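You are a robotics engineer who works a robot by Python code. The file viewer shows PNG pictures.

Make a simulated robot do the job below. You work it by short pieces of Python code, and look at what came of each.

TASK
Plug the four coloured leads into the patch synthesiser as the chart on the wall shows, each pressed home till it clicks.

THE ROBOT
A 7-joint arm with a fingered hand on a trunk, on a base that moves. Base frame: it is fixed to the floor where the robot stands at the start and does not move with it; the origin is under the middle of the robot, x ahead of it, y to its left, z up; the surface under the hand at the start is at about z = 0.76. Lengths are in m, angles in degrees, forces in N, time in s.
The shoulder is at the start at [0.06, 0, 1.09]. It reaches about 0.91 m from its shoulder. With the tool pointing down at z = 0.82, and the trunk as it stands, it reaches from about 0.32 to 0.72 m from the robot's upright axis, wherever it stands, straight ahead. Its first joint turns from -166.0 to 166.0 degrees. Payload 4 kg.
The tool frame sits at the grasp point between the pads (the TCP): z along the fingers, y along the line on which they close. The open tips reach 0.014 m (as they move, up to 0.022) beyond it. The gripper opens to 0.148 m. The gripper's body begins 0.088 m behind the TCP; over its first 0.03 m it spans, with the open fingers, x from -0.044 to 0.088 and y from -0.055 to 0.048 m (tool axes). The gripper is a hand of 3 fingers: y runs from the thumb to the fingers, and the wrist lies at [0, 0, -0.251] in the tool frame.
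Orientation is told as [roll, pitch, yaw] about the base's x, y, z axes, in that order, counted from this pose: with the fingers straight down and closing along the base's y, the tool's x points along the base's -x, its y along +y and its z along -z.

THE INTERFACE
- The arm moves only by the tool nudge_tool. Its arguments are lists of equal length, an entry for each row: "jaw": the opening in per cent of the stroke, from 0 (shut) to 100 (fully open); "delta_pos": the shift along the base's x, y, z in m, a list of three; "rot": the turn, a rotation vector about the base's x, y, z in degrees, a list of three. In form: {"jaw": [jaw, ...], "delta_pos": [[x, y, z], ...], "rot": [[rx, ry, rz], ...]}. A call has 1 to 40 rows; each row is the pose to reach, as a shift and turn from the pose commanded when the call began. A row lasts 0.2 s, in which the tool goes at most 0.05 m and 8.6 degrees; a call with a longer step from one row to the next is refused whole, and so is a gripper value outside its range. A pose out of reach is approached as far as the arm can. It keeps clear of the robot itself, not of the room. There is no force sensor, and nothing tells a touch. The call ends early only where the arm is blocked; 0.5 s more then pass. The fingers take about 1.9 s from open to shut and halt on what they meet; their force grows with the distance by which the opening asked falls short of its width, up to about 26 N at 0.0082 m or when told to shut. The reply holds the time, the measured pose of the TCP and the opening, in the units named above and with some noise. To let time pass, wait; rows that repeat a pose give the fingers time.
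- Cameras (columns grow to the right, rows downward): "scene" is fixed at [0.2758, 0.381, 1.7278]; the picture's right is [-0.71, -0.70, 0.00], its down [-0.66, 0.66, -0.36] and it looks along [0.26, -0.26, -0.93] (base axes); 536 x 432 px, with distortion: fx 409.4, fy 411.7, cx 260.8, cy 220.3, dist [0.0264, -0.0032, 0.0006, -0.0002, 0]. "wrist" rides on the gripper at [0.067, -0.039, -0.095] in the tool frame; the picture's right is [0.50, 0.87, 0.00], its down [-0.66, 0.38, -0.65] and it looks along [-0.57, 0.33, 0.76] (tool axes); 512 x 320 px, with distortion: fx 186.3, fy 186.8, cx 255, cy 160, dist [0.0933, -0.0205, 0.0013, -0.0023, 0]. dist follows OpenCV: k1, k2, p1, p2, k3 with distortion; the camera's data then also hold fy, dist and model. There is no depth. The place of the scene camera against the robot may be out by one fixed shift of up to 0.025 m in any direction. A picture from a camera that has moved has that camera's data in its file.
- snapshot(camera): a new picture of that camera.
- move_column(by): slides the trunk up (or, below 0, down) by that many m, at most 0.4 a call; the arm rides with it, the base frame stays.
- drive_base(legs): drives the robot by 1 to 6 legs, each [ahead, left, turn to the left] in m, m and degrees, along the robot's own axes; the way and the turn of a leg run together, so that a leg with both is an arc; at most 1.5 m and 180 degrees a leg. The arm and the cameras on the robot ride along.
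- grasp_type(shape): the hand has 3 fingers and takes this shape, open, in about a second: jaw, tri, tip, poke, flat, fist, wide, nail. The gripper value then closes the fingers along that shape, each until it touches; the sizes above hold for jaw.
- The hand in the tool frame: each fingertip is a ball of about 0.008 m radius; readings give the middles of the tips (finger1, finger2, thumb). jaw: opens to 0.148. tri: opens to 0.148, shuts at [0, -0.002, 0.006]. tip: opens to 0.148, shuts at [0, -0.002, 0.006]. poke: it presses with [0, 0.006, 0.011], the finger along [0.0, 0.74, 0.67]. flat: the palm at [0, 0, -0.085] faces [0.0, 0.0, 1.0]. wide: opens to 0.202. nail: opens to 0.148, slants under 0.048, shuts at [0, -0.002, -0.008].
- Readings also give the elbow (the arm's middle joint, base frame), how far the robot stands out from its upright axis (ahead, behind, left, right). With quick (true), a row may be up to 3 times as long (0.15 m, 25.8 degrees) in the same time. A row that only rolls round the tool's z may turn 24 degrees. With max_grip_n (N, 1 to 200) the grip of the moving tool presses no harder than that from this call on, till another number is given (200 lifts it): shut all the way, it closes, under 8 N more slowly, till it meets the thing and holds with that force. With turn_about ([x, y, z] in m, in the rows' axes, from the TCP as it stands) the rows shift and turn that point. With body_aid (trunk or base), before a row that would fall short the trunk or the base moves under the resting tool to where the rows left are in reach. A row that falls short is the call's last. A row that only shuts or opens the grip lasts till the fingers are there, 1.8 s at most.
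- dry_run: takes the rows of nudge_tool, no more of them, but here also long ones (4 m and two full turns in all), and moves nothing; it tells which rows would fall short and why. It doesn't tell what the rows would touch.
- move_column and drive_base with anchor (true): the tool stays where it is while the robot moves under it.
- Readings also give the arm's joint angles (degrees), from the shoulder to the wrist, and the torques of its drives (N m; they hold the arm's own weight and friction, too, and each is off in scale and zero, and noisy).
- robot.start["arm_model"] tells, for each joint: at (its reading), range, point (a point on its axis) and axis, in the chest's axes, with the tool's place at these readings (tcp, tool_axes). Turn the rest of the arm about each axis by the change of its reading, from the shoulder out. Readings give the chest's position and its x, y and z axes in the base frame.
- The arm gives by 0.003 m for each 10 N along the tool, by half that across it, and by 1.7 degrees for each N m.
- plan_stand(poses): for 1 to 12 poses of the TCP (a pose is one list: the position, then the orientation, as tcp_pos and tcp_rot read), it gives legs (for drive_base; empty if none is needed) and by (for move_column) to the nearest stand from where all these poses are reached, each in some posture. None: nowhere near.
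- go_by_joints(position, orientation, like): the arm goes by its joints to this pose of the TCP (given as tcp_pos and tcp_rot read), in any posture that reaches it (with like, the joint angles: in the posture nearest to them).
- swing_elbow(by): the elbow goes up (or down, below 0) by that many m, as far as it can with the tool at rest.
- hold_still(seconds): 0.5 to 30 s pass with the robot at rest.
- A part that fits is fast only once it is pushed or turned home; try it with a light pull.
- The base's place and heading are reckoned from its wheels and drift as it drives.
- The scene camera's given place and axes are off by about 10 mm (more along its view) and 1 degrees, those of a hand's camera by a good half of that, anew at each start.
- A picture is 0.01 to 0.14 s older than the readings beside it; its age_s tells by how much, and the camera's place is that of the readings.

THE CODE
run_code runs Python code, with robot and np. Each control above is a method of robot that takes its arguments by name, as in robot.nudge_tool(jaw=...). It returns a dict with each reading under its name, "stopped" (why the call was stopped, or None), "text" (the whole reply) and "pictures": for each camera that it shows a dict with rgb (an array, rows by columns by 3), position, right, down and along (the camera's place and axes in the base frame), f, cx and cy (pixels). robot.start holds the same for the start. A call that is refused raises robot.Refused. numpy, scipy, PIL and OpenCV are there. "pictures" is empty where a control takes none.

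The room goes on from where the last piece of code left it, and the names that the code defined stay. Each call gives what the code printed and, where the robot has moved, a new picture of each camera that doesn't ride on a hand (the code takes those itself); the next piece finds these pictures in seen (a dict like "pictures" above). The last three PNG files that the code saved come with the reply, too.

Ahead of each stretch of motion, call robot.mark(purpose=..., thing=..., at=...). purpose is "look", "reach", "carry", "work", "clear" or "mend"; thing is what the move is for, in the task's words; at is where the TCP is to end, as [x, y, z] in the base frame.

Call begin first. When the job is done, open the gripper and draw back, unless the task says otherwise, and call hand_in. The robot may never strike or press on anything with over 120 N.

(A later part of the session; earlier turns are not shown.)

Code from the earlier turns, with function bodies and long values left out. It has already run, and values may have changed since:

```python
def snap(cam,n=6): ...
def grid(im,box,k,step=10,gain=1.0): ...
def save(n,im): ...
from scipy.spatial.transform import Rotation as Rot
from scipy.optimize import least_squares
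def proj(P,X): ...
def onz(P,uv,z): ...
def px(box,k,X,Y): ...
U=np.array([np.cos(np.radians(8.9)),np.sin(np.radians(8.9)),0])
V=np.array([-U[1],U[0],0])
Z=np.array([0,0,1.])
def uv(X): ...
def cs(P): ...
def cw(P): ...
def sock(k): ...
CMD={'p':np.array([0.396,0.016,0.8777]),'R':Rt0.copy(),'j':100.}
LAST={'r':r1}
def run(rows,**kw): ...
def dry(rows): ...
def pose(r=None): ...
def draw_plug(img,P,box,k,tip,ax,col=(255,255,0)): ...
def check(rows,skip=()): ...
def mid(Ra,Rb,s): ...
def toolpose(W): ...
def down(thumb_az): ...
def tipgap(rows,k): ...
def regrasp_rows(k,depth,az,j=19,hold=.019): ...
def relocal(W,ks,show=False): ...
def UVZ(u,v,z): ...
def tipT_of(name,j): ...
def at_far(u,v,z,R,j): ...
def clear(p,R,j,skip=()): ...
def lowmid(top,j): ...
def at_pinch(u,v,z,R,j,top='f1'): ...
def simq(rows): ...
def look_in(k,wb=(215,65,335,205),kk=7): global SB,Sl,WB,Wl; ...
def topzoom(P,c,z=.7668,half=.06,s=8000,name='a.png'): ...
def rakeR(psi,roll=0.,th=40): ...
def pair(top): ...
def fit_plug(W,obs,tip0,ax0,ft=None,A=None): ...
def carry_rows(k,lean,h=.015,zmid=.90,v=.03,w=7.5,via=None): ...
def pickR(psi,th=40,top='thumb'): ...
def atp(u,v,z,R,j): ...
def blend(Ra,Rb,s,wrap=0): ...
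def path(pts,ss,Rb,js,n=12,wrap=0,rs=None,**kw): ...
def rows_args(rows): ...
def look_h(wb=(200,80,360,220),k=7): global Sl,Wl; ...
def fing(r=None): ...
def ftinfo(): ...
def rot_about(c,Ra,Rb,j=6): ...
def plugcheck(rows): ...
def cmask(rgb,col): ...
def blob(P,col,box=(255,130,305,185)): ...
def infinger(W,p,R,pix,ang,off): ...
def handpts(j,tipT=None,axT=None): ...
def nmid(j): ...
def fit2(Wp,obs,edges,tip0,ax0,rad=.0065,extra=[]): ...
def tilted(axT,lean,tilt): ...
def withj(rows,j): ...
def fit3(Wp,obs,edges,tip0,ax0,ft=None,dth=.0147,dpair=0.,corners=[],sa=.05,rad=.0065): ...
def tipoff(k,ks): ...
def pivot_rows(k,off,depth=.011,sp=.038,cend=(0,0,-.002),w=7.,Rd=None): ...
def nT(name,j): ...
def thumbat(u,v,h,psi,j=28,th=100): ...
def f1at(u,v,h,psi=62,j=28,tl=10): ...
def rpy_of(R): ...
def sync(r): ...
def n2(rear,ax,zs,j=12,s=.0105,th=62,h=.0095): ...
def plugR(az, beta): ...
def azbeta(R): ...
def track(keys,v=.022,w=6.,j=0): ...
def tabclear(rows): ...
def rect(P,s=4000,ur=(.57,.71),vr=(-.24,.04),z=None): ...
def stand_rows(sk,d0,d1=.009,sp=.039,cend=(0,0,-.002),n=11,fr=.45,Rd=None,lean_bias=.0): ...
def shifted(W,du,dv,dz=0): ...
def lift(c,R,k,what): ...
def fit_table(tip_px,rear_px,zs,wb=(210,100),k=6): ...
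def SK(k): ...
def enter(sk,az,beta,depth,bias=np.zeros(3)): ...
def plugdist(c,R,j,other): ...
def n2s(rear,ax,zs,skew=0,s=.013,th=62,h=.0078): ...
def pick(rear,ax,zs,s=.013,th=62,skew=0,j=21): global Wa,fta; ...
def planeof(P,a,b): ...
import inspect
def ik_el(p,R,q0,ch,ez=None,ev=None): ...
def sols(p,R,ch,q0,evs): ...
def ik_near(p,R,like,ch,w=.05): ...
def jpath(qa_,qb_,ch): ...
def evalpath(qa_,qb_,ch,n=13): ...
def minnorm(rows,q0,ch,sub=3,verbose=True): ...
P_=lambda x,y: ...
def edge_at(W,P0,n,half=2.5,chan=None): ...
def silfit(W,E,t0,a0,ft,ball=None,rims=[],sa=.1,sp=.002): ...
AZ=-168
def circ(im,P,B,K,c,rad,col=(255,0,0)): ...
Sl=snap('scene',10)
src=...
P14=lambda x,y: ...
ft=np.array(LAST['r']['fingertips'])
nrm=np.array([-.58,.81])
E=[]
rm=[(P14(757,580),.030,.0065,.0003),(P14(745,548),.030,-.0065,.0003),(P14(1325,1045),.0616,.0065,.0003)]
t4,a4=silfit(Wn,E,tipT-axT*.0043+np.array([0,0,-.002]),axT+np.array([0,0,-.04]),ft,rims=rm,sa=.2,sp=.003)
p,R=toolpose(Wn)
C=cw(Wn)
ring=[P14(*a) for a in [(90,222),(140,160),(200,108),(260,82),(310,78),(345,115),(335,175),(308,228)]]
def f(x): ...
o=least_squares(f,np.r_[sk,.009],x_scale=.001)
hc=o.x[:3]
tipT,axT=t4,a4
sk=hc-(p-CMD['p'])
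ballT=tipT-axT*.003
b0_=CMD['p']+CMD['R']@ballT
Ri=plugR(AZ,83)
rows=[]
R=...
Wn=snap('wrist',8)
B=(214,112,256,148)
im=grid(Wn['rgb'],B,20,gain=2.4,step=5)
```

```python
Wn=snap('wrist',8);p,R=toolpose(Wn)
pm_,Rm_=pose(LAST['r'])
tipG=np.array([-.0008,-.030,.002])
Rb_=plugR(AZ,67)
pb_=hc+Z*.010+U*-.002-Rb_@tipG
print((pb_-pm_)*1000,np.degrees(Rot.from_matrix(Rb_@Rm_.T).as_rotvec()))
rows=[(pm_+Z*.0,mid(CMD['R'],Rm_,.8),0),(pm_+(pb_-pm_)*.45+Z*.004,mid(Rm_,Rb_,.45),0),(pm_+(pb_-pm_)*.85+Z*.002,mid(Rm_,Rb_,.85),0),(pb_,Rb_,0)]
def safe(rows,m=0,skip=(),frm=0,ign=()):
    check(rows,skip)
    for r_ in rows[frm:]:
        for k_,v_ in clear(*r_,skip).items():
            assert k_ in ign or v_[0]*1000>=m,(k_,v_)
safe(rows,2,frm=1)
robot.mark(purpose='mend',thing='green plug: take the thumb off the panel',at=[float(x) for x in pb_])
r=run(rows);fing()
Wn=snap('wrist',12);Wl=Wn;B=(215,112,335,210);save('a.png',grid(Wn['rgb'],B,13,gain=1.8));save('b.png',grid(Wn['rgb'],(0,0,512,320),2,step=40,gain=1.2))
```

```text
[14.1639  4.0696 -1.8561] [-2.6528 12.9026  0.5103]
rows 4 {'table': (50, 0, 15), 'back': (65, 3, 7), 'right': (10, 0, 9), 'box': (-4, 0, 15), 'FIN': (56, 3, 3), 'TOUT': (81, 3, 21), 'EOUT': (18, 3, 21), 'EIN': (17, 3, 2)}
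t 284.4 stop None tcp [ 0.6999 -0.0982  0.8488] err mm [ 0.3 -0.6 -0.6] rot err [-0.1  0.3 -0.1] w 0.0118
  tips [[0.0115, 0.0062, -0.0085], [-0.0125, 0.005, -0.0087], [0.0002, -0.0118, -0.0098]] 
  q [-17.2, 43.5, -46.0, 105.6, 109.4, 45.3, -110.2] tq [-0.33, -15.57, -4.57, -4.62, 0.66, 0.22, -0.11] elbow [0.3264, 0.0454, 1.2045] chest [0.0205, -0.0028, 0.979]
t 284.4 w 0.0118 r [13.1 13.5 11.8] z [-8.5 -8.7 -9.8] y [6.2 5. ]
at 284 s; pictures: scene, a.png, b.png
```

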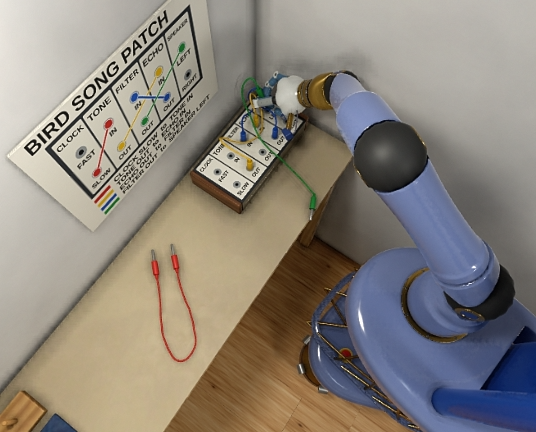

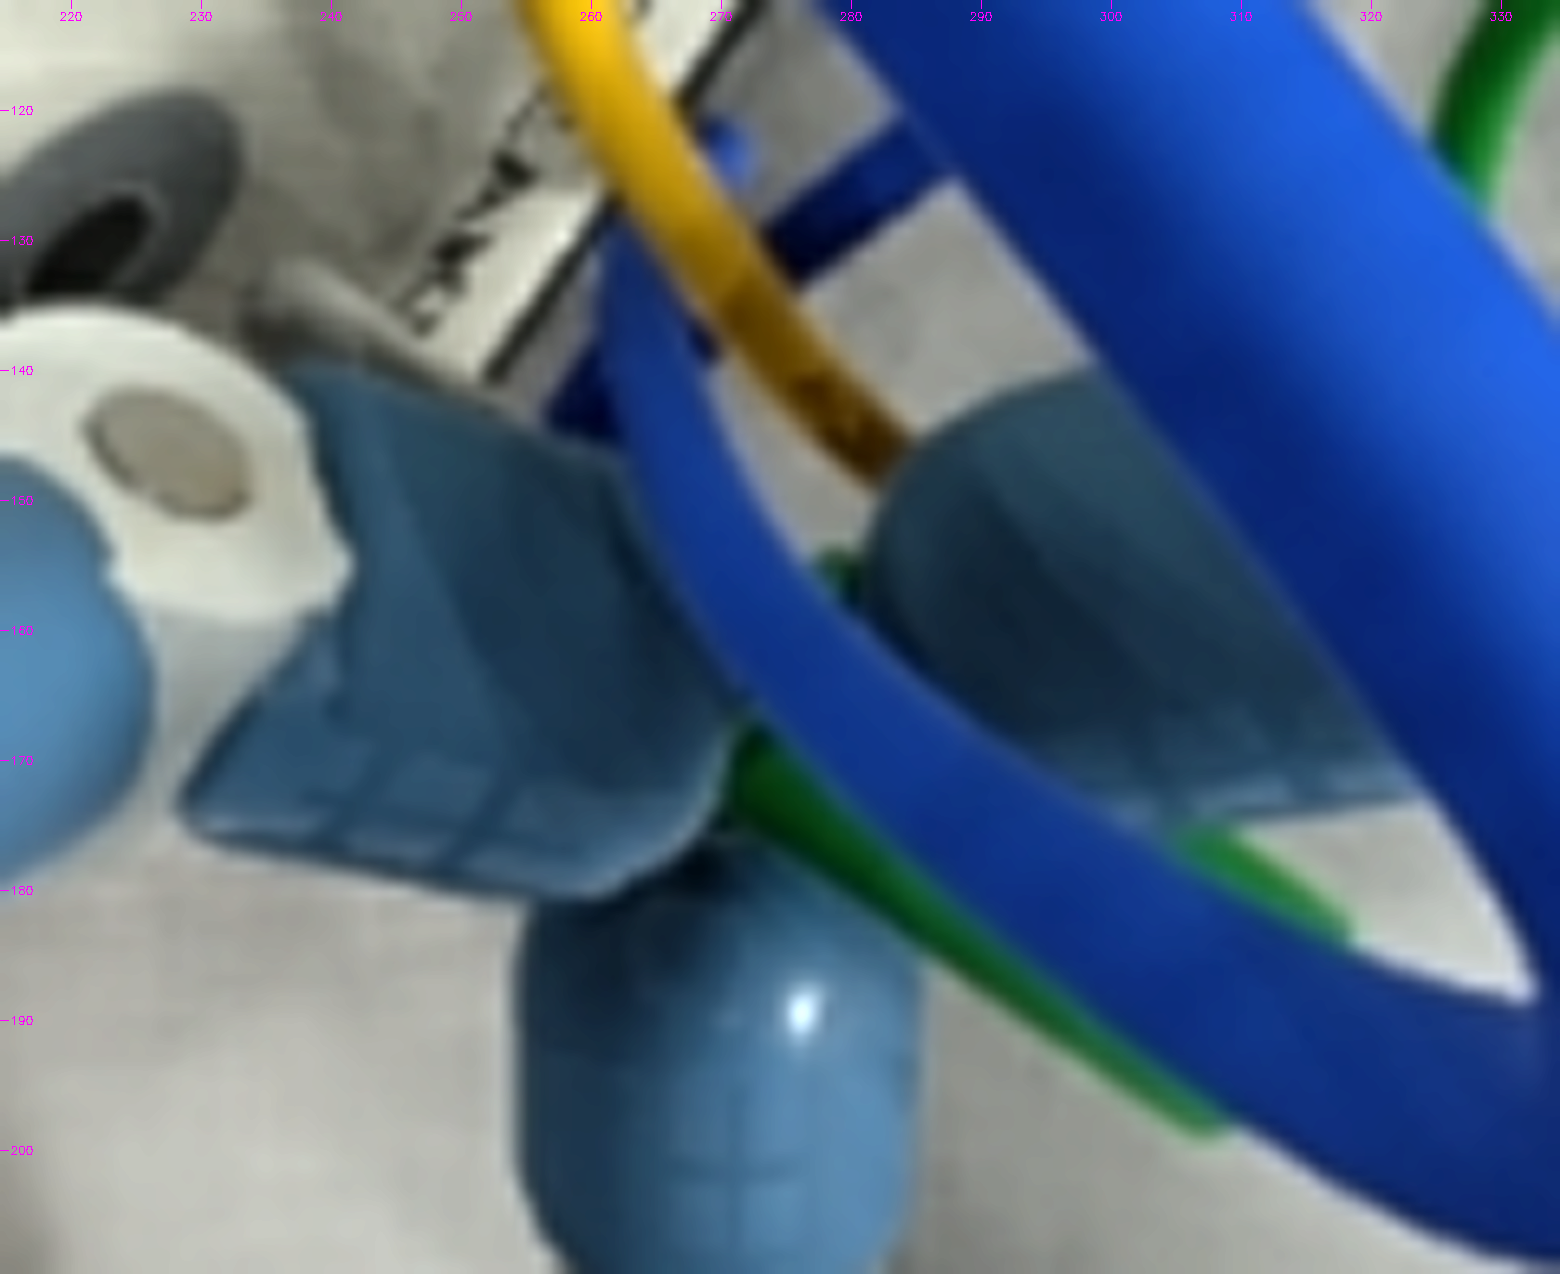

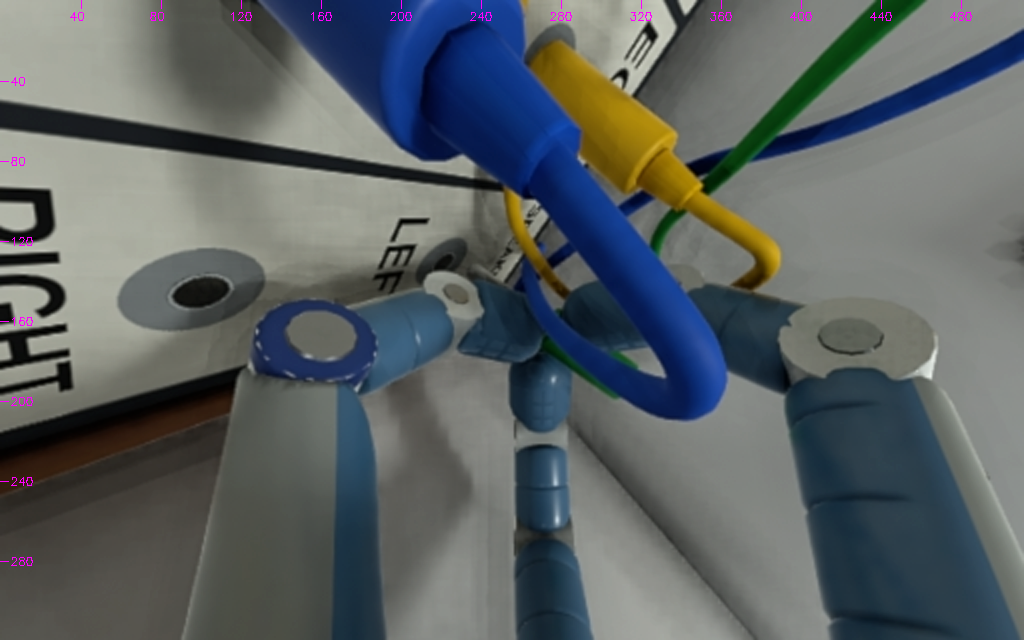

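```python
P13=lambda x,y:px(B[:2],13,x,y);ft=np.array(LAST['r']['fingertips'])
nrm=np.array([-.56,.83]);E=[]
for (x,y),r0 in [((350,283),.003),((385,305),.003),((1260,848),.0065),((1300,877),.0065),((950,962),.0065),((1000,998),.0065),((1100,1070),.0065),((1150,1105),.0065)]:
    e,g=edge_at(Wn,P13(x,y),nrm,half=1.5);print(np.round(e-P13(x,y),2),round(g));E.append((e,r0,0,0))
t5,a5=silfit(Wn,E,tipT+np.array([0,.003,0]),axT,ft,ball=[P13(243,315),P13(252,280),P13(290,258)],rims=[(P13(1352,925),.0616,.0065,.0008)][:0],sa=.1,sp=.002)
print((np.linalg.norm(np.cross(ft-t5,a5),axis=1)*1000).round(1),((t5-ft)@a5*1000).round(1))
p,R=toolpose(Wn);C=cw(Wn)
ring=[P13(*a) for a in [(10,185),(70,135),(130,100),(185,90),(225,110),(242,160),(225,225),(180,285)]]
o=least_squares(f,np.r_[sk,.009],x_scale=.001);print('ring',uv(o.x[:3]),o.x[3],o.fun.round(1));hc=o.x[:3]
print('ball-hole uv mm',(uv(p+R@(t5-a5*.003)-hc)*1000).round(1),'axis uv',uv(R@a5).round(3),'view',uv(hc-C['position']).round(3),'pic-cmd',(uv(p-CMD['p'])*1000).round(1))
im=grid(Wn['rgb'],B,12,gain=2.0);draw_plug(im,C,B[:2],12,p+R@t5,R@a5)
for rad in (.0036,.009): circ(im,C,B,12,hc,rad)
save('a.png',im)
Wr,sh=relocal(Wn,['RIGHT'],False)
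```

```text
[-0.06  0.09] 47
[-0.12  0.18] 36
[-0.22  0.33] 60
[-0.19  0.28] 52
[-0.26  0.38] 66
[-0.22  0.33] 58
[-0.13  0.19] 56
[-0.08  0.12] 50
tip [-0.001  -0.0279  0.0116] ax [-0.0206 -0.9244  0.3809] res [-0.3  0.2  0.5  0.7  1.3  0.9 -0.  -0.8 -0.9  0.4  0.7 -1. ] sd [1.5 0.6 2.5] moved [-0.2  0.   4. ]
[13.  13.7 13.6] [39.4 37.9 23. ]
ring [ 0.6619 -0.2073  0.8152] 0.009071906147415477 [-0.3 -0.1  0.9  0.6 -0.7 -0.8  0.6  0.4  0.3  0.4]
ball-hole uv mm [6.9 1.1 7.7] axis uv [-0.322 -0.024 -0.946] view [ 0.085 -0.059 -0.056] pic-cmd [ 1.4 -0.4 -0.7]
RIGHT off mm 1.9 -4.3 dia 7.5
cam shift mm [-1.   1.6 -2.3] [ 0.02  0.01 -0.  ] res 0.03
at 284 s; pictures: a.png
```

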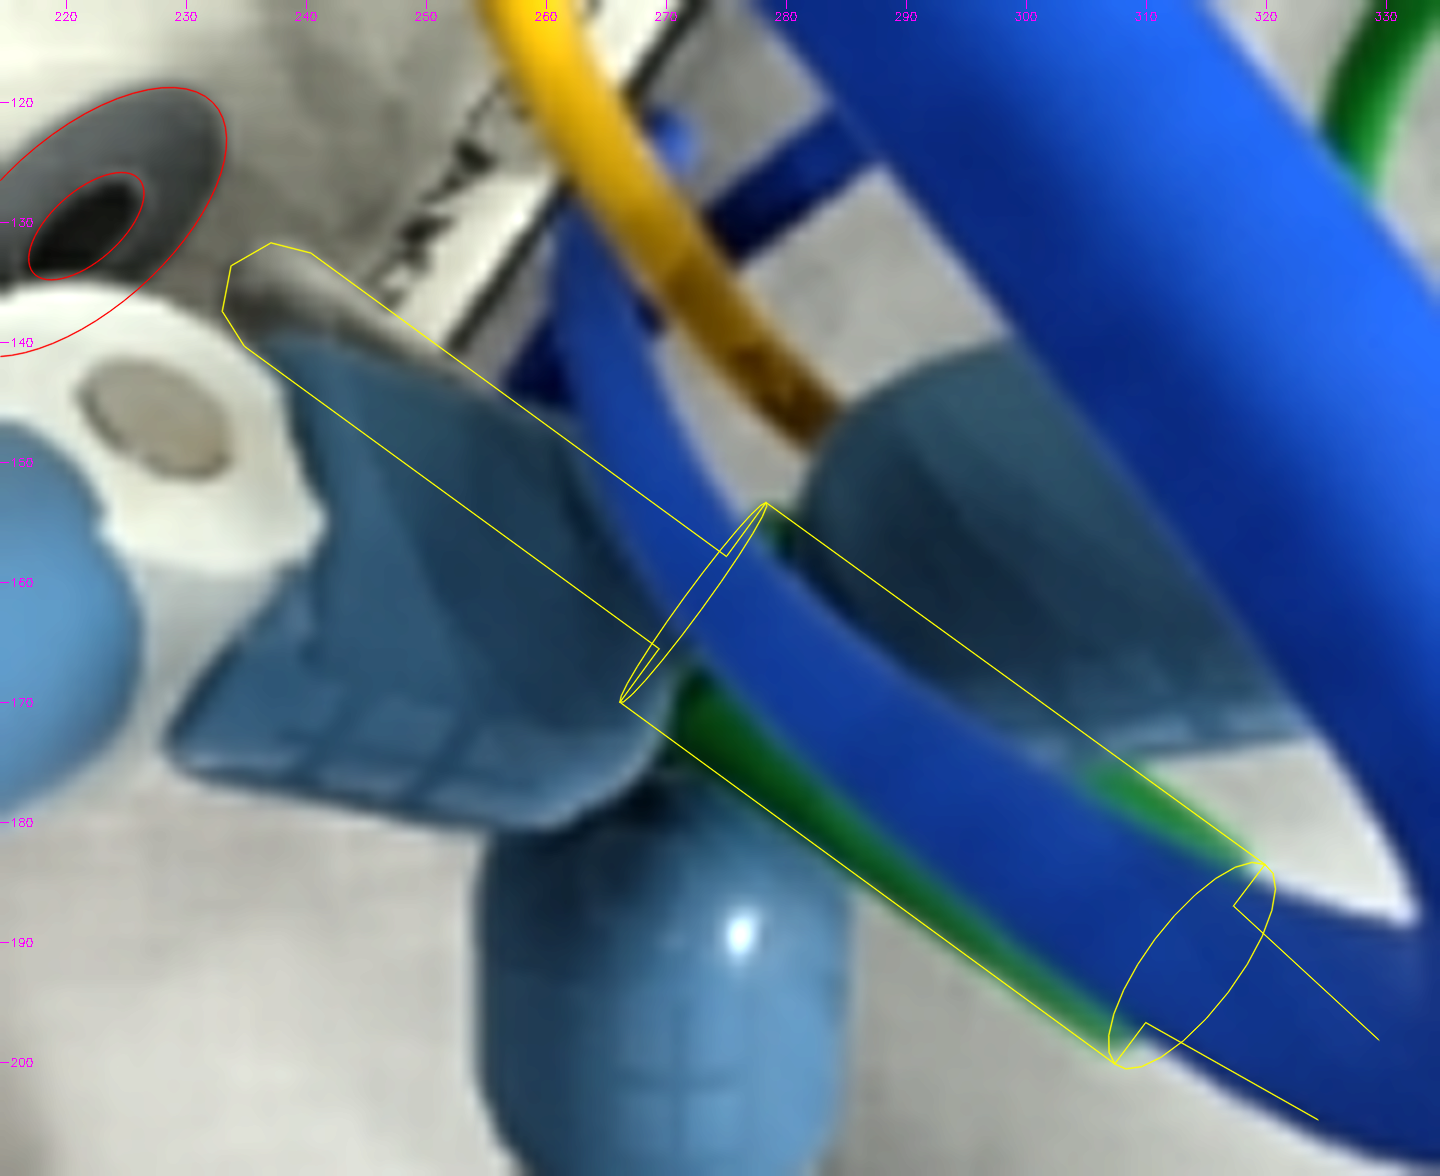

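```python
def ringfit(W,k,guess,n=40,rad=.009,half=2.5,gmin=25,it=3,show=None):
    C=cw(W);c=guess.copy()
    for _ in range(it):
        an=np.linspace(0,2*np.pi,n,endpoint=False);pts=[]
        for a in an:
            d=np.cos(a)*U+np.sin(a)*V;tg=-np.sin(a)*U+np.cos(a)*V
            q0,q1,q2=proj(C,np.array([c+d*rad,c+d*rad+tg*.0003,c+d*(rad+.0003)]));t_=(q1-q0)/np.linalg.norm(q1-q0);nn=np.array([-t_[1],t_[0]]);nn*=np.sign(nn@(q2-q0))
            if not(4<q0[0]<507 and 4<q0[1]<315): continue
            e,g=edge_at(W,q0,nn,half=half)
            ci,co=[W['rgb'][int(round(z[1])),int(round(z[0]))].astype(float) for z in (e-nn*1.6,e+nn*1.6)]
            if g>gmin*.5 and co.mean()>ci.mean()+12 and abs(ci[2]-ci[0])<14 and abs(co[2]-co[0])<22 and ci.mean()<125: pts.append(e)
        X=onz(C,np.array(pts),c[2]);o=least_squares(lambda x:(np.linalg.norm(X[:,:2]-x[:2],axis=1)-x[2])/.0002,np.r_[c[:2],rad],loss='cauchy',x_scale=.001);c[:2]=o.x[:2]
    print(k,'n',len(pts),'centre uv',uv(c).round(4),'r',round(o.x[2]*1000,2),'rms',np.median(np.abs(o.fun)).round(1));return c,o.x[2],pts
cR,rR,ptsR=ringfit(Wn,'RIGHT',SK('RIGHT'))
g_=hc.copy();g_[2]=.8149
cL,rL,ptsL=ringfit(Wn,'LEFT',g_,half=1.5)
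print('spacing',(uv(cL-cR)*1000).round(2),'cam',uv(C['position']))
tipT,axT=t5,a5
for b_ in (68,70,71,72,74):
    Ri=plugR(AZ,b_);print(b_,np.degrees(Rot.from_matrix(Ri@CMD['R'].T).as_rotvec()).round(1),{k:round(v[0]*1000,1) for k,v in clear(hc-Z*.0045-Ri@tipT,Ri,0).items() if k in('box','right','EIN','EOUT')})
```

```text
RIGHT n 40 centre uv [ 0.6031 -0.2082  0.8149] r 9.66 rms 0.2
LEFT n 34 centre uv [ 0.6618 -0.208   0.8149] r 9.63 rms 0.2
spacing [58.69  0.28  0.02] cam [ 0.5765 -0.1479  0.8709]
68 [-0.4  3.4 -0.3] {'right': np.float64(10.6), 'box': np.float64(4.3), 'EOUT': np.float64(15.4), 'EIN': np.float64(10.8)}
70 [ 0.   1.5 -0.3] {'right': np.float64(10.5), 'box': np.float64(2.1), 'EOUT': np.float64(15.8), 'EIN': np.float64(10.6)}
71 [ 0.2  0.5 -0.3] {'right': np.float64(10.4), 'box': np.float64(1.1), 'EOUT': np.float64(16.1), 'EIN': np.float64(10.6)}
72 [ 0.5 -0.5 -0.3] {'right': np.float64(10.3), 'box': np.float64(-0.0), 'EOUT': np.float64(16.4), 'EIN': np.float64(10.6)}
74 [ 0.9 -2.5 -0.3] {'right': np.float64(10.2), 'box': np.float64(-2.2), 'EOUT': np.float64(17.3), 'EIN': np.float64(10.8)}
at 284 s; pictures: none, as the robot has not moved
```

```python
def hole(W,k='LEFT',k2='RIGHT',g=None,g2=None):
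    c2,r2_,_=ringfit(W,k2,SK(k2) if g2 is None else g2,rad=.0096);c1,r1_,_=ringfit(W,k,SK(k) if g is None else g,rad=.0096,half=1.8)
    s=np.linalg.norm(sock(k)-sock(k2))/np.linalg.norm(c1-c2);o=cw(W)['position'];h=o+(c1-o)*s;print('scale',round(s,4),'by radius',round(.0095/r2_,4),'hole',uv(h).round(4));return h
hc=hole(Wn,g=cL,g2=cR);p,R=toolpose(Wn)
sk=hc-(p-CMD['p'])*.7
ballT=tipT-axT*.003;Ri=plugR(AZ,70);b0_=CMD['p']+CMD['R']@ballT
b1_=sk+U*.0018+V*.0002+Z*.0043
rows=[((b0_+b1_)/2+Z*.0005-mid(CMD['R'],Ri,.6)@ballT,mid(CMD['R'],Ri,.6),0),(b1_-Ri@ballT,Ri,0)]
safe(rows,2)
robot.mark(purpose='work',thing='green plug into SPEAKER LEFT',at=[float(x) for x in rows[-1][0]])
r=run(rows);fing()
def status(B=(215,112,335,210),K=12):
    global Wn,Wl,hc
    Wn=snap('wrist',12);Wl=Wn;p,R=toolpose(Wn);C=cw(Wn)
    try: hc=hole(Wn,g=cL,g2=cR)
    except Exception as e: print(e)
    print('ball-hole uv mm',(uv(p+R@(tipT-axT*.003)-hc)*1000).round(1),'pic-cmd',(uv(p-CMD['p'])*1000).round(1))
    im=grid(Wn['rgb'],B,K,gain=2.0);draw_plug(im,C,B[:2],K,p+R@tipT,R@axT)
    for rad in (.0036,.0095): circ(im,C,B,K,hc,rad)
    save('a.png',im);save('b.png',grid(Wn['rgb'],(218,116,260,150),24,gain=2.4,step=5))
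status()
```

```text
RIGHT n 40 centre uv [ 0.603  -0.2083  0.8149] r 9.69 rms 0.1
LEFT n 33 centre uv [ 0.6617 -0.208   0.8149] r 9.64 rms 0.2
scale 0.9876 by radius 0.9804 hole [ 0.6607 -0.2072  0.8156]
rows 2 {'table': (63, 1, 15), 'back': (67, 0, 7), 'right': (11, 1, 9), 'box': (9, 1, 15), 'FIN': (56, 1, 3), 'TOUT': (82, 0, 21), 'EOUT': (19, 0, 21), 'EIN': (15, 1, 2)}
t 285.1 stop None tcp [ 0.6957 -0.1     0.8446] err mm [ 1.2 -0.4 -1.4] rot err [ 0.1  0.  -0.1] w 0.0097
  tips [[0.012, 0.0045, -0.0083], [-0.0117, 0.0052, -0.0081], [0.0, -0.0099, -0.0102]] 
  q [-17.1, 43.4, -46.1, 105.8, 107.8, 44.9, -108.6] tq [0.01, -15.27, -4.55, -5.12, 0.45, 0.23, -0.02] elbow [0.3249, 0.0459, 1.2061] chest [0.0206, -0.0028, 0.979]
t 285.1 w 0.0097 r [12.8 12.8  9.9] z [ -8.3  -8.1 -10.2] y [4.5 5.2]
RIGHT n 37 centre uv [ 0.6022 -0.2077  0.8149] r 9.6 rms 0.1
LEFT n 24 centre uv [ 0.6605 -0.2077  0.8149] r 9.6 rms 0.2
scale 0.9946 by radius 0.9899 hole [ 0.66   -0.2074  0.8152]
ball-hole uv mm [ 2.9 -0.3  3.8] pic-cmd [ 1.4 -1.1 -1.4]
at 285 s; pictures: scene, a.png, b.png
```

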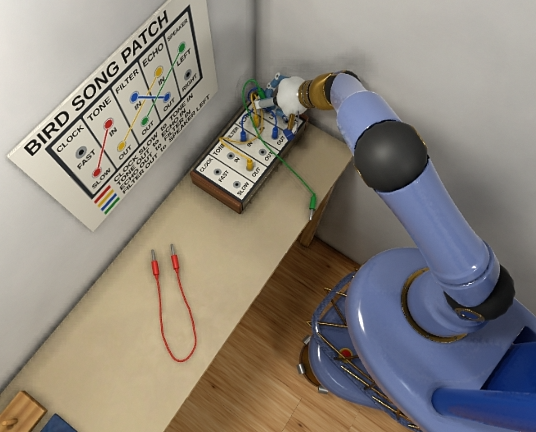

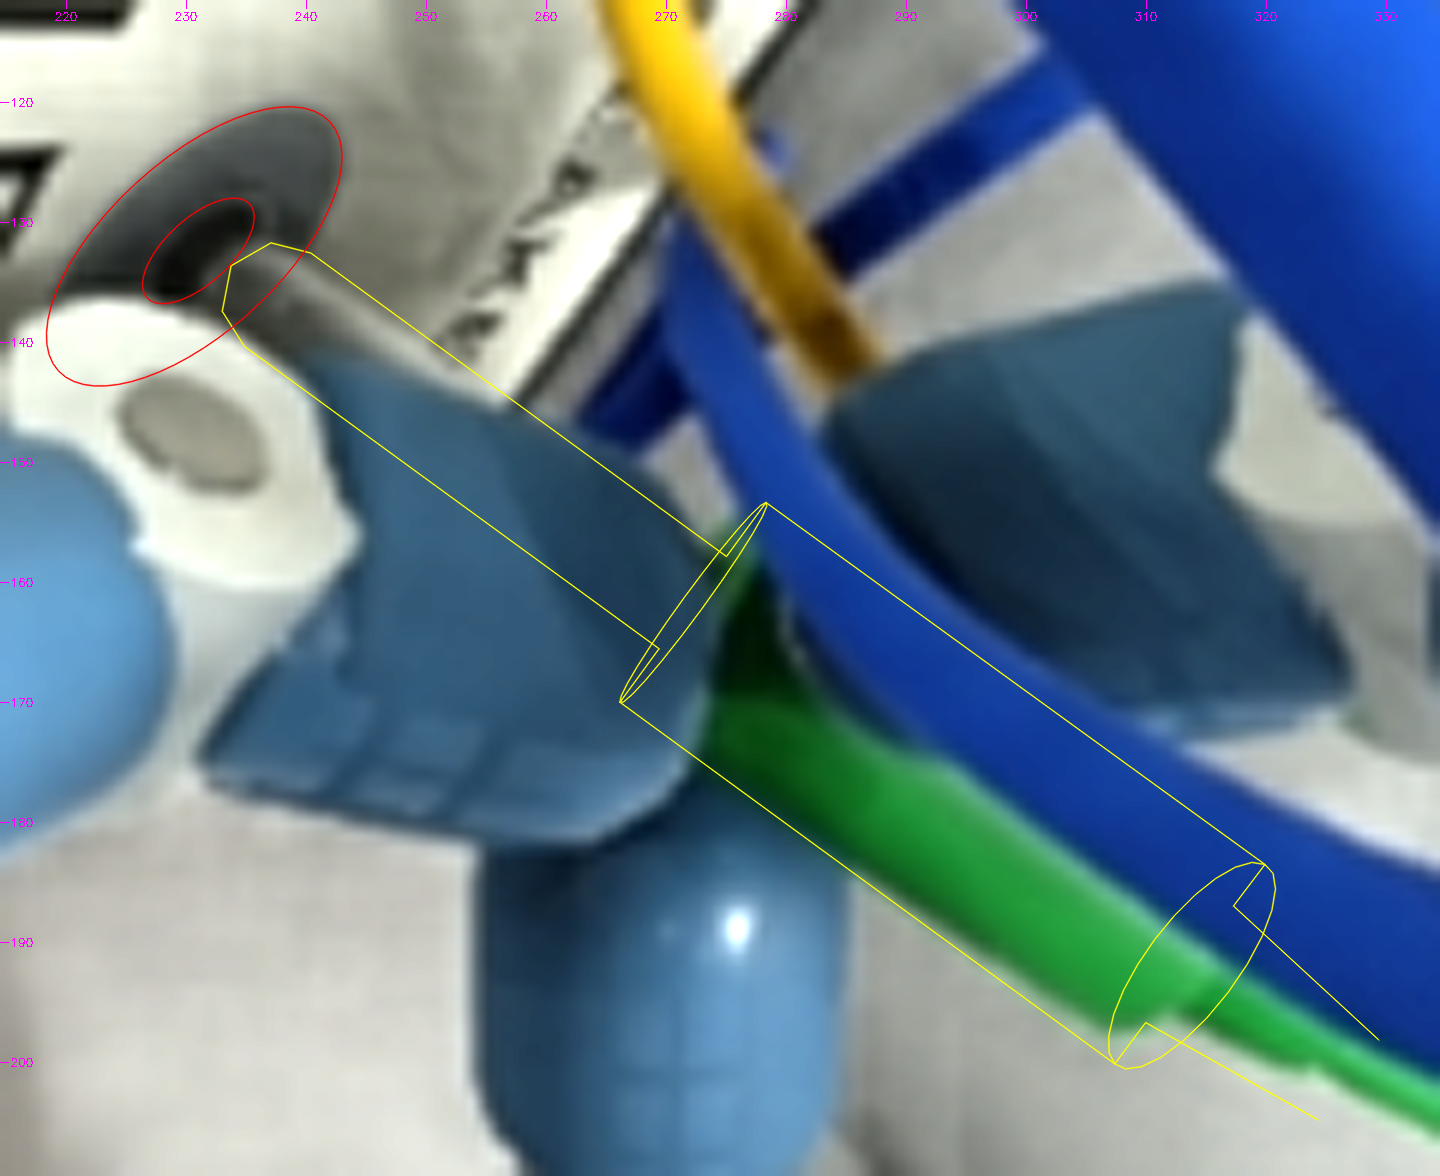

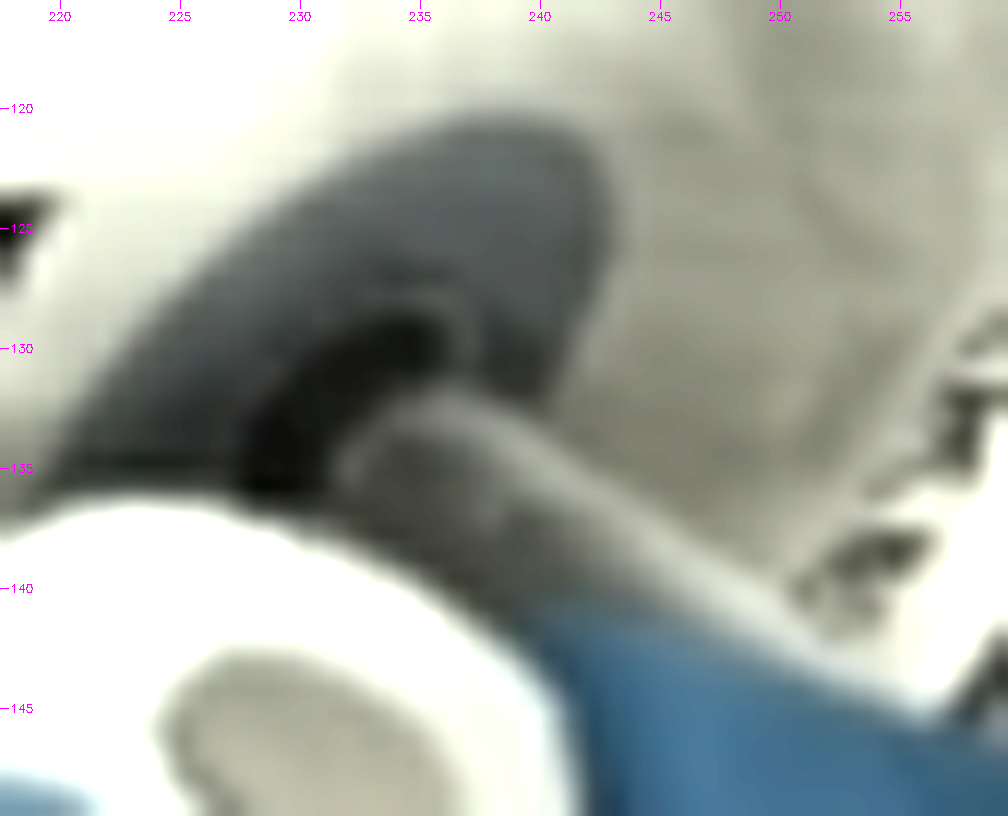

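```python
P12=lambda x,y:px((215,112),12,x,y);P24=lambda x,y:px((218,116),24,x,y);ft=np.array(LAST['r']['fingertips'])
nrm=np.array([-.55,.83]);E=[]
for e0,r0 in [(P24(560,440),.003),(P24(640,490),.003),(P24(720,540),.003),(P12(880,880),.0065),(P12(940,920),.0065),(P12(1000,960),.0065),(P12(1070,1008),.0065)]:
    e,g=edge_at(Wn,e0,nrm,half=1.5);print(np.round(e-e0,2),round(g));E.append((e,r0,0,0))
t6,a6=silfit(Wn,E,tipT,axT,ft,ball=[P24(328,470),P24(445,382),P24(370,412)],rims=[(P12(738,590),.030,.0065,.0003),(P12(718,530),.030,-.0065,.0004),(P12(1200,995),.0616,.0065,.0003)],sa=.15,sp=.003)
print((np.linalg.norm(np.cross(ft-t6,a6),axis=1)*1000).round(1),((t6-ft)@a6*1000).round(1))
p,R=toolpose(Wn);C=cw(Wn)
print('ball-hole uv mm',(uv(p+R@(t6-a6*.003)-hc)*1000).round(1),'axis uv',uv(R@a6).round(3))
B=(215,112,335,210);im=grid(Wn['rgb'],B,12,gain=2.0);draw_plug(im,C,B[:2],12,p+R@t6,R@a6);save('a.png',im)
```

```text
[-0.17  0.25] 40
[-0.18  0.27] 31
[-0.32  0.49] 37
[-0.28  0.42] 59
[-0.27  0.41] 55
[-0.22  0.32] 52
[-0.08  0.11] 45
tip [ 0.0017 -0.03    0.0061] ax [ 0.0369 -0.9674  0.2505] res [-0.4  0.3  0.1  0.9  0.6 -0.1 -1.1 -0.1  0.6 -0.1  0.1  0.1 -0.  -0.2] sd [0.6 0.3 1. ] moved [ 2.7 -2.1 -5.5]
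[12.8 13.  10.7] [36.6 38.1 23.6]
ball-hole uv mm [-2.3  2.   5.8] axis uv [-0.468  0.037 -0.883]
at 285 s; pictures: a.png
```

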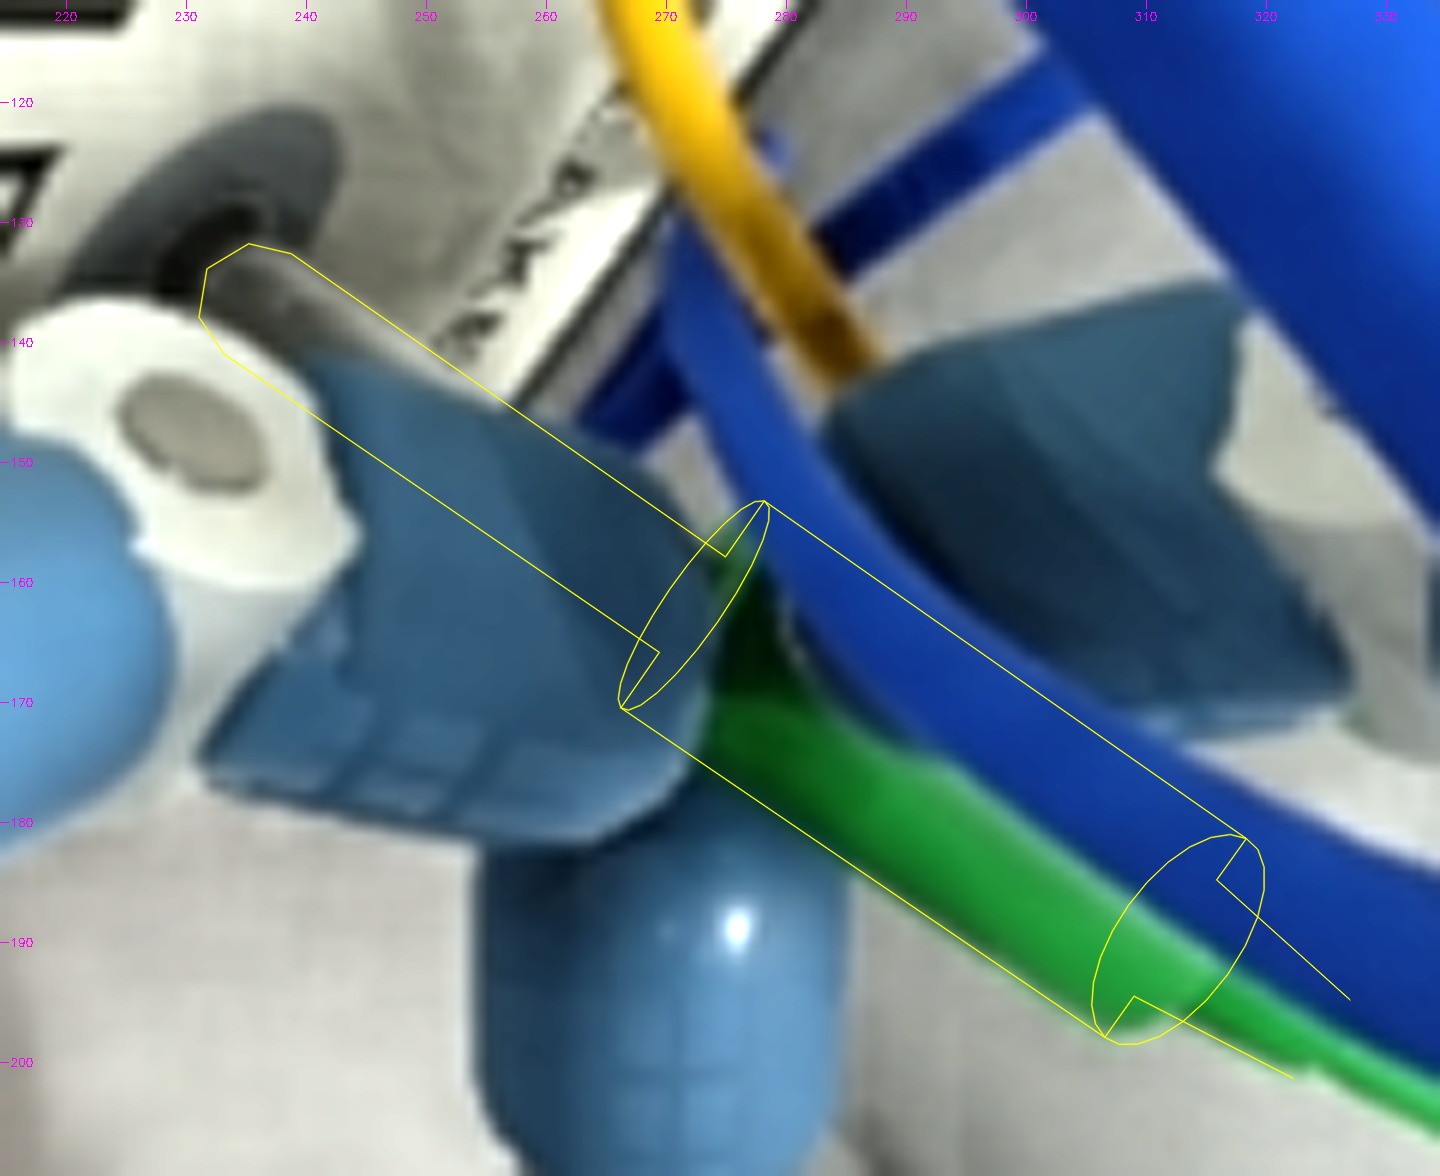

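```python
tipT,axT=t6,a6
cur_=p+R@(tipT-axT*.003)-hc;R_=CMD['R'];p0_=CMD['p'].copy()
rows=[(p0_+(U*a+V*b+Z*c)*.001-cur_,R_,0) for a,b,c in [(1.2,.1,4.4),(1.0,.1,2.2),(.4,.1,0.0)]]
safe(rows,1)
r=run(rows);fing();status()
```

```text
rows 3 {'table': (58, 2, 15), 'back': (66, 0, 7), 'right': (9, 0, 9), 'box': (3, 2, 15), 'FIN': (55, 2, 3), 'TOUT': (82, 2, 21), 'EOUT': (15, 2, 21), 'EIN': (13, 2, 2)}
t 286.0 stop None tcp [ 0.6989 -0.1029  0.8392] err mm [ 1.5 -1.9 -1. ] rot err [ 0.2  0.  -0.3] w 0.0096
  tips [[0.012, 0.0045, -0.0083], [-0.0117, 0.0052, -0.0081], [0.0, -0.0099, -0.0102]] 
  q [-16.6, 44.4, -45.7, 105.3, 108.7, 45.2, -109.1] tq [0.15, -15.25, -4.47, -4.37, 0.6, 0.3, -0.07] elbow [0.3301, 0.0438, 1.203] chest [0.0206, -0.0027, 0.979]
t 286.0 w 0.0096 r [12.8 12.8  9.9] z [ -8.3  -8.1 -10.2] y [4.5 5.2]
RIGHT n 32 centre uv [ 0.6014 -0.2088  0.8149] r 9.7 rms 0.1
LEFT n 27 centre uv [ 0.6602 -0.2083  0.8149] r 9.48 rms 0.4
scale 0.9862 by radius 0.9791 hole [ 0.659  -0.2075  0.8156]
ball-hole uv mm [-0.1  0.2 -0.2] pic-cmd [-0.  -1.1 -1.3]
at 286 s; pictures: scene, a.png, b.png
```

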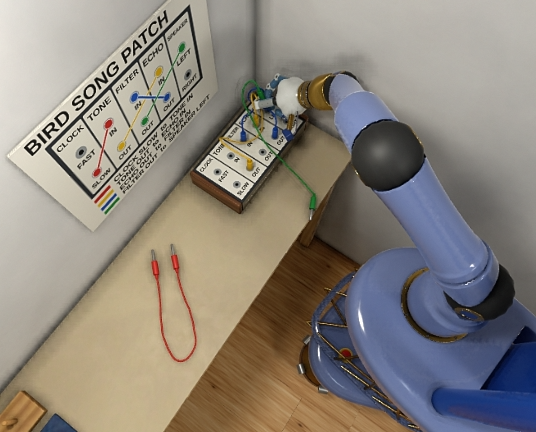

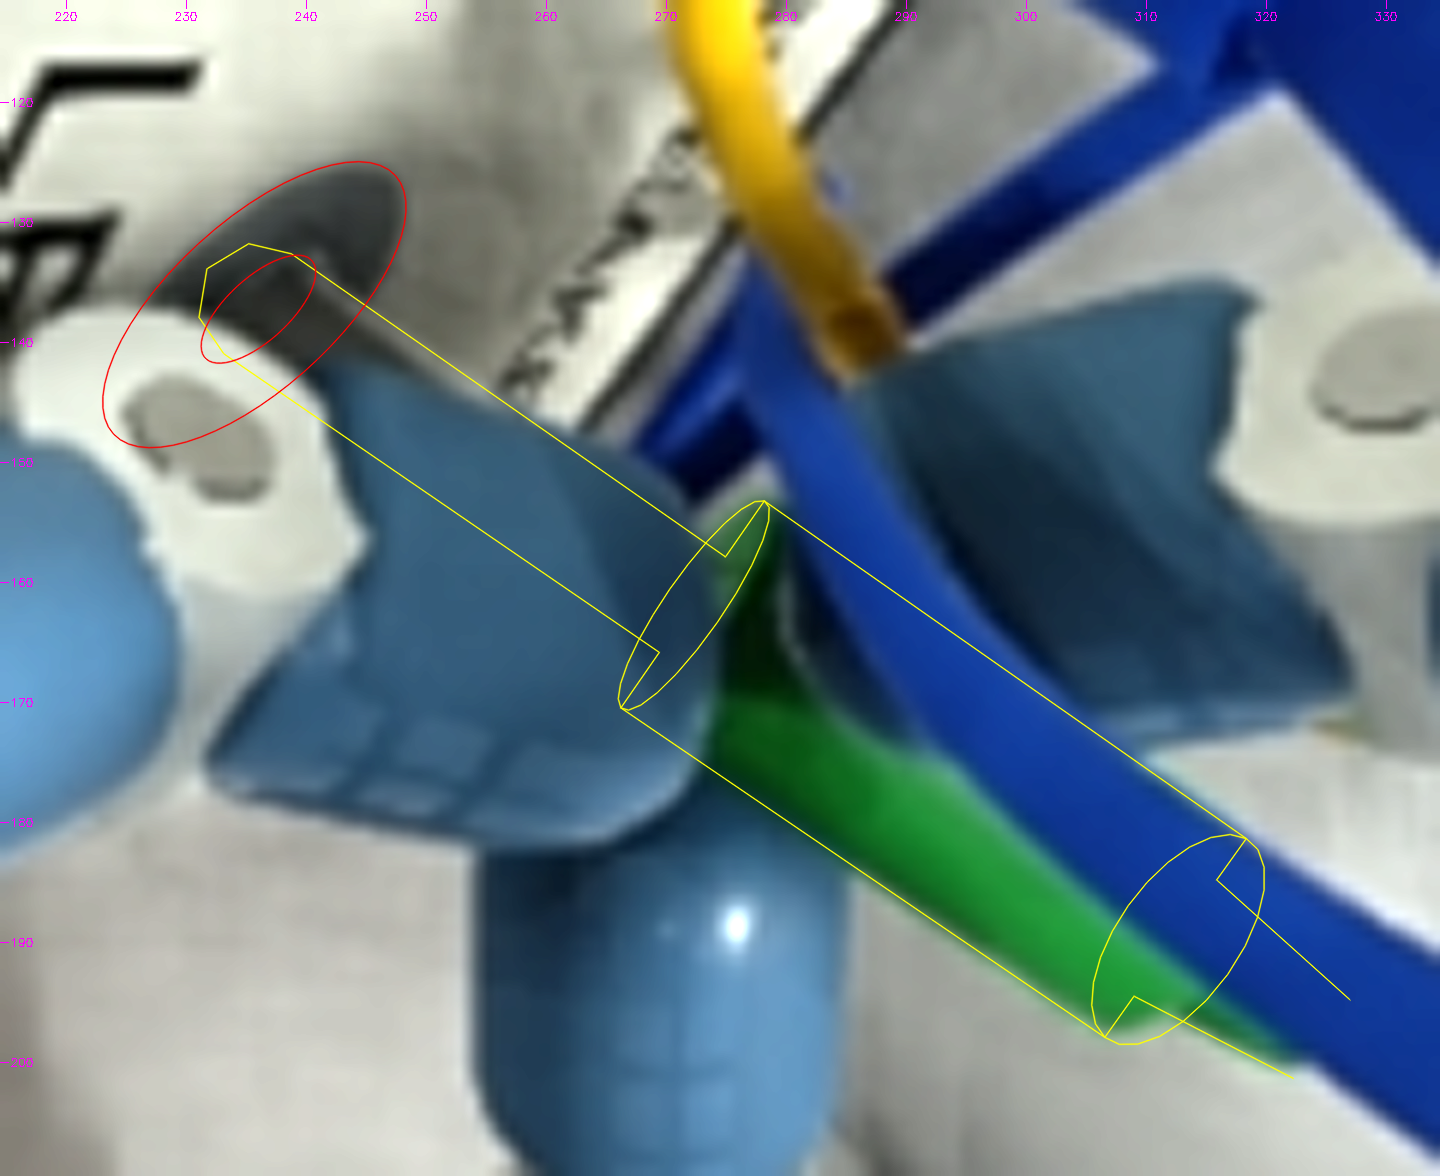

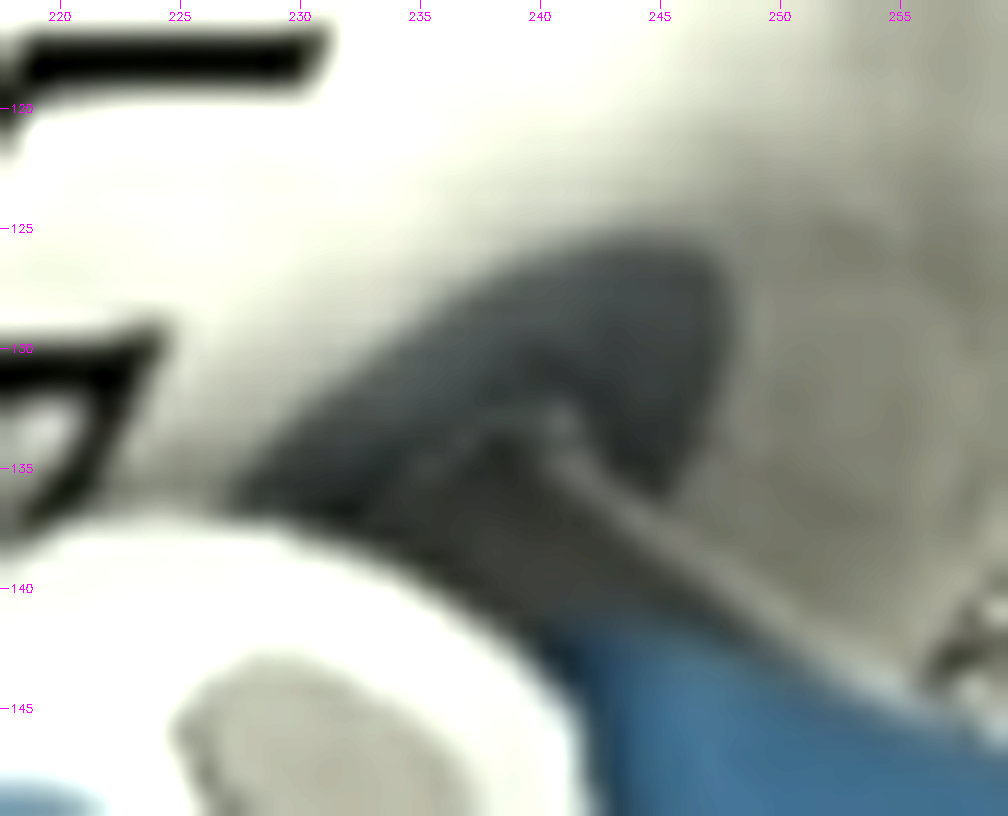

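```python
p,R=toolpose(Wn);sk=hc-(p-CMD['p'])*np.array([1,1,.7]);print(uv(sk))
rows=stand_rows(sk,.0034,d1=.013,sp=.0373,n=12,fr=.42,cend=(0,.0005,-.002),Rd=down(192))
safe(rows,1);dry(rows)
q=np.radians(LAST['r']['joint angles']);ch=np.array(LAST['r']['chest position']);o=minnorm(rows,q,ch)
print([ (uv(a[0]-sk)*1000).round(1).tolist() for a in rows])
assert min(b[1] for a,b in o)>-.17
robot.mark(purpose='work',thing='green plug: stand it upright in SPEAKER LEFT',at=[float(x) for x in rows[-1][0]])
r=run(rows);fing()
Wl=snap('wrist',8);Sl=snap('scene',6);p,R=toolpose(Wl);C=cw(Wl)
B=(200,90,340,215);im=grid(Wl['rgb'],B,6,gain=1.6);raw=im.copy();draw_plug(im,C,B[:2],6,hc-Z*.009,-Z);circ(im,C,B,6,hc,.0095)
save('a.png',np.hstack([raw,im]));save('b.png',grid(Wl['rgb'],(0,0,512,320),2,step=40,gain=1.2));save('c.png',grid(Sl['rgb'],(200,60,400,240),5,step=20))
```

```text
[ 0.6591 -0.2064  0.8165]
rows 12 {'table': (61, 0, 15), 'back': (43, 11, 18), 'right': (9, 0, 9), 'box': (7, 0, 15), 'FIN': (51, 7, 3), 'TOUT': (83, 0, 21), 'EOUT': (17, 0, 21), 'EIN': (9, 7, 2)}
every row is in reach
fingertips at the last pose, as now bent (base frame): [[0.685, -0.09, 0.846], [0.69, -0.113, 0.846], [0.673, -0.105, 0.848]]
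   [ -17.   44.  -46.  104.  104.   44. -105.] [ 0.332 -0.005  1.204]
   [-21.  47. -53.  96.  80.  48. -81.] [0.339 0.011 1.195]
   [-22.  53. -58.  84.  65.  59. -63.] [0.36  0.017 1.165]
   [-18.  61. -61.  66.  56.  75. -49.] [0.383 0.    1.127]
   [-14.  65. -61.  55.  53.  83. -44.] [ 0.393 -0.018  1.105]
[[12.5, -1.2, 24.3], [8.6, -1.0, 25.0], [4.9, -0.7, 25.2], [1.4, -0.5, 24.9], [-1.7, -0.3, 24.2], [-1.9, -0.2, 23.1], [-1.8, -0.2, 22.0], [-1.6, -0.2, 21.4], [-1.3, -0.1, 21.7], [-1.0, -0.1, 22.0], [-0.7, -0.0, 22.2], [-0.5, -0.0, 22.3]]
t 288.7 stop None tcp [ 0.6808 -0.103   0.8396] err mm [-1.8 -1.   0.8] rot err [-0.2  0.2 -0.1] w 0.0071
  tips [[0.0115, 0.0015, -0.0091], [-0.0121, 0.0007, -0.0091], [0.0001, -0.0089, -0.01]] 
  q [-13.5, 64.2, -58.7, 54.4, 50.4, 82.6, -42.7] tq [-0.28, -18.48, -4.39, -4.98, 0.66, -0.89, -0.07] elbow [0.3912, 0.0411, 1.1074] chest [0.0202, -0.0027, 0.9793]
t 288.7 w 0.0071 r [11.6 12.1  8.9] z [ -9.1  -9.1 -10. ] y [1.5 0.7]
at 296 s; pictures: scene, a.png, b.png, c.png
```

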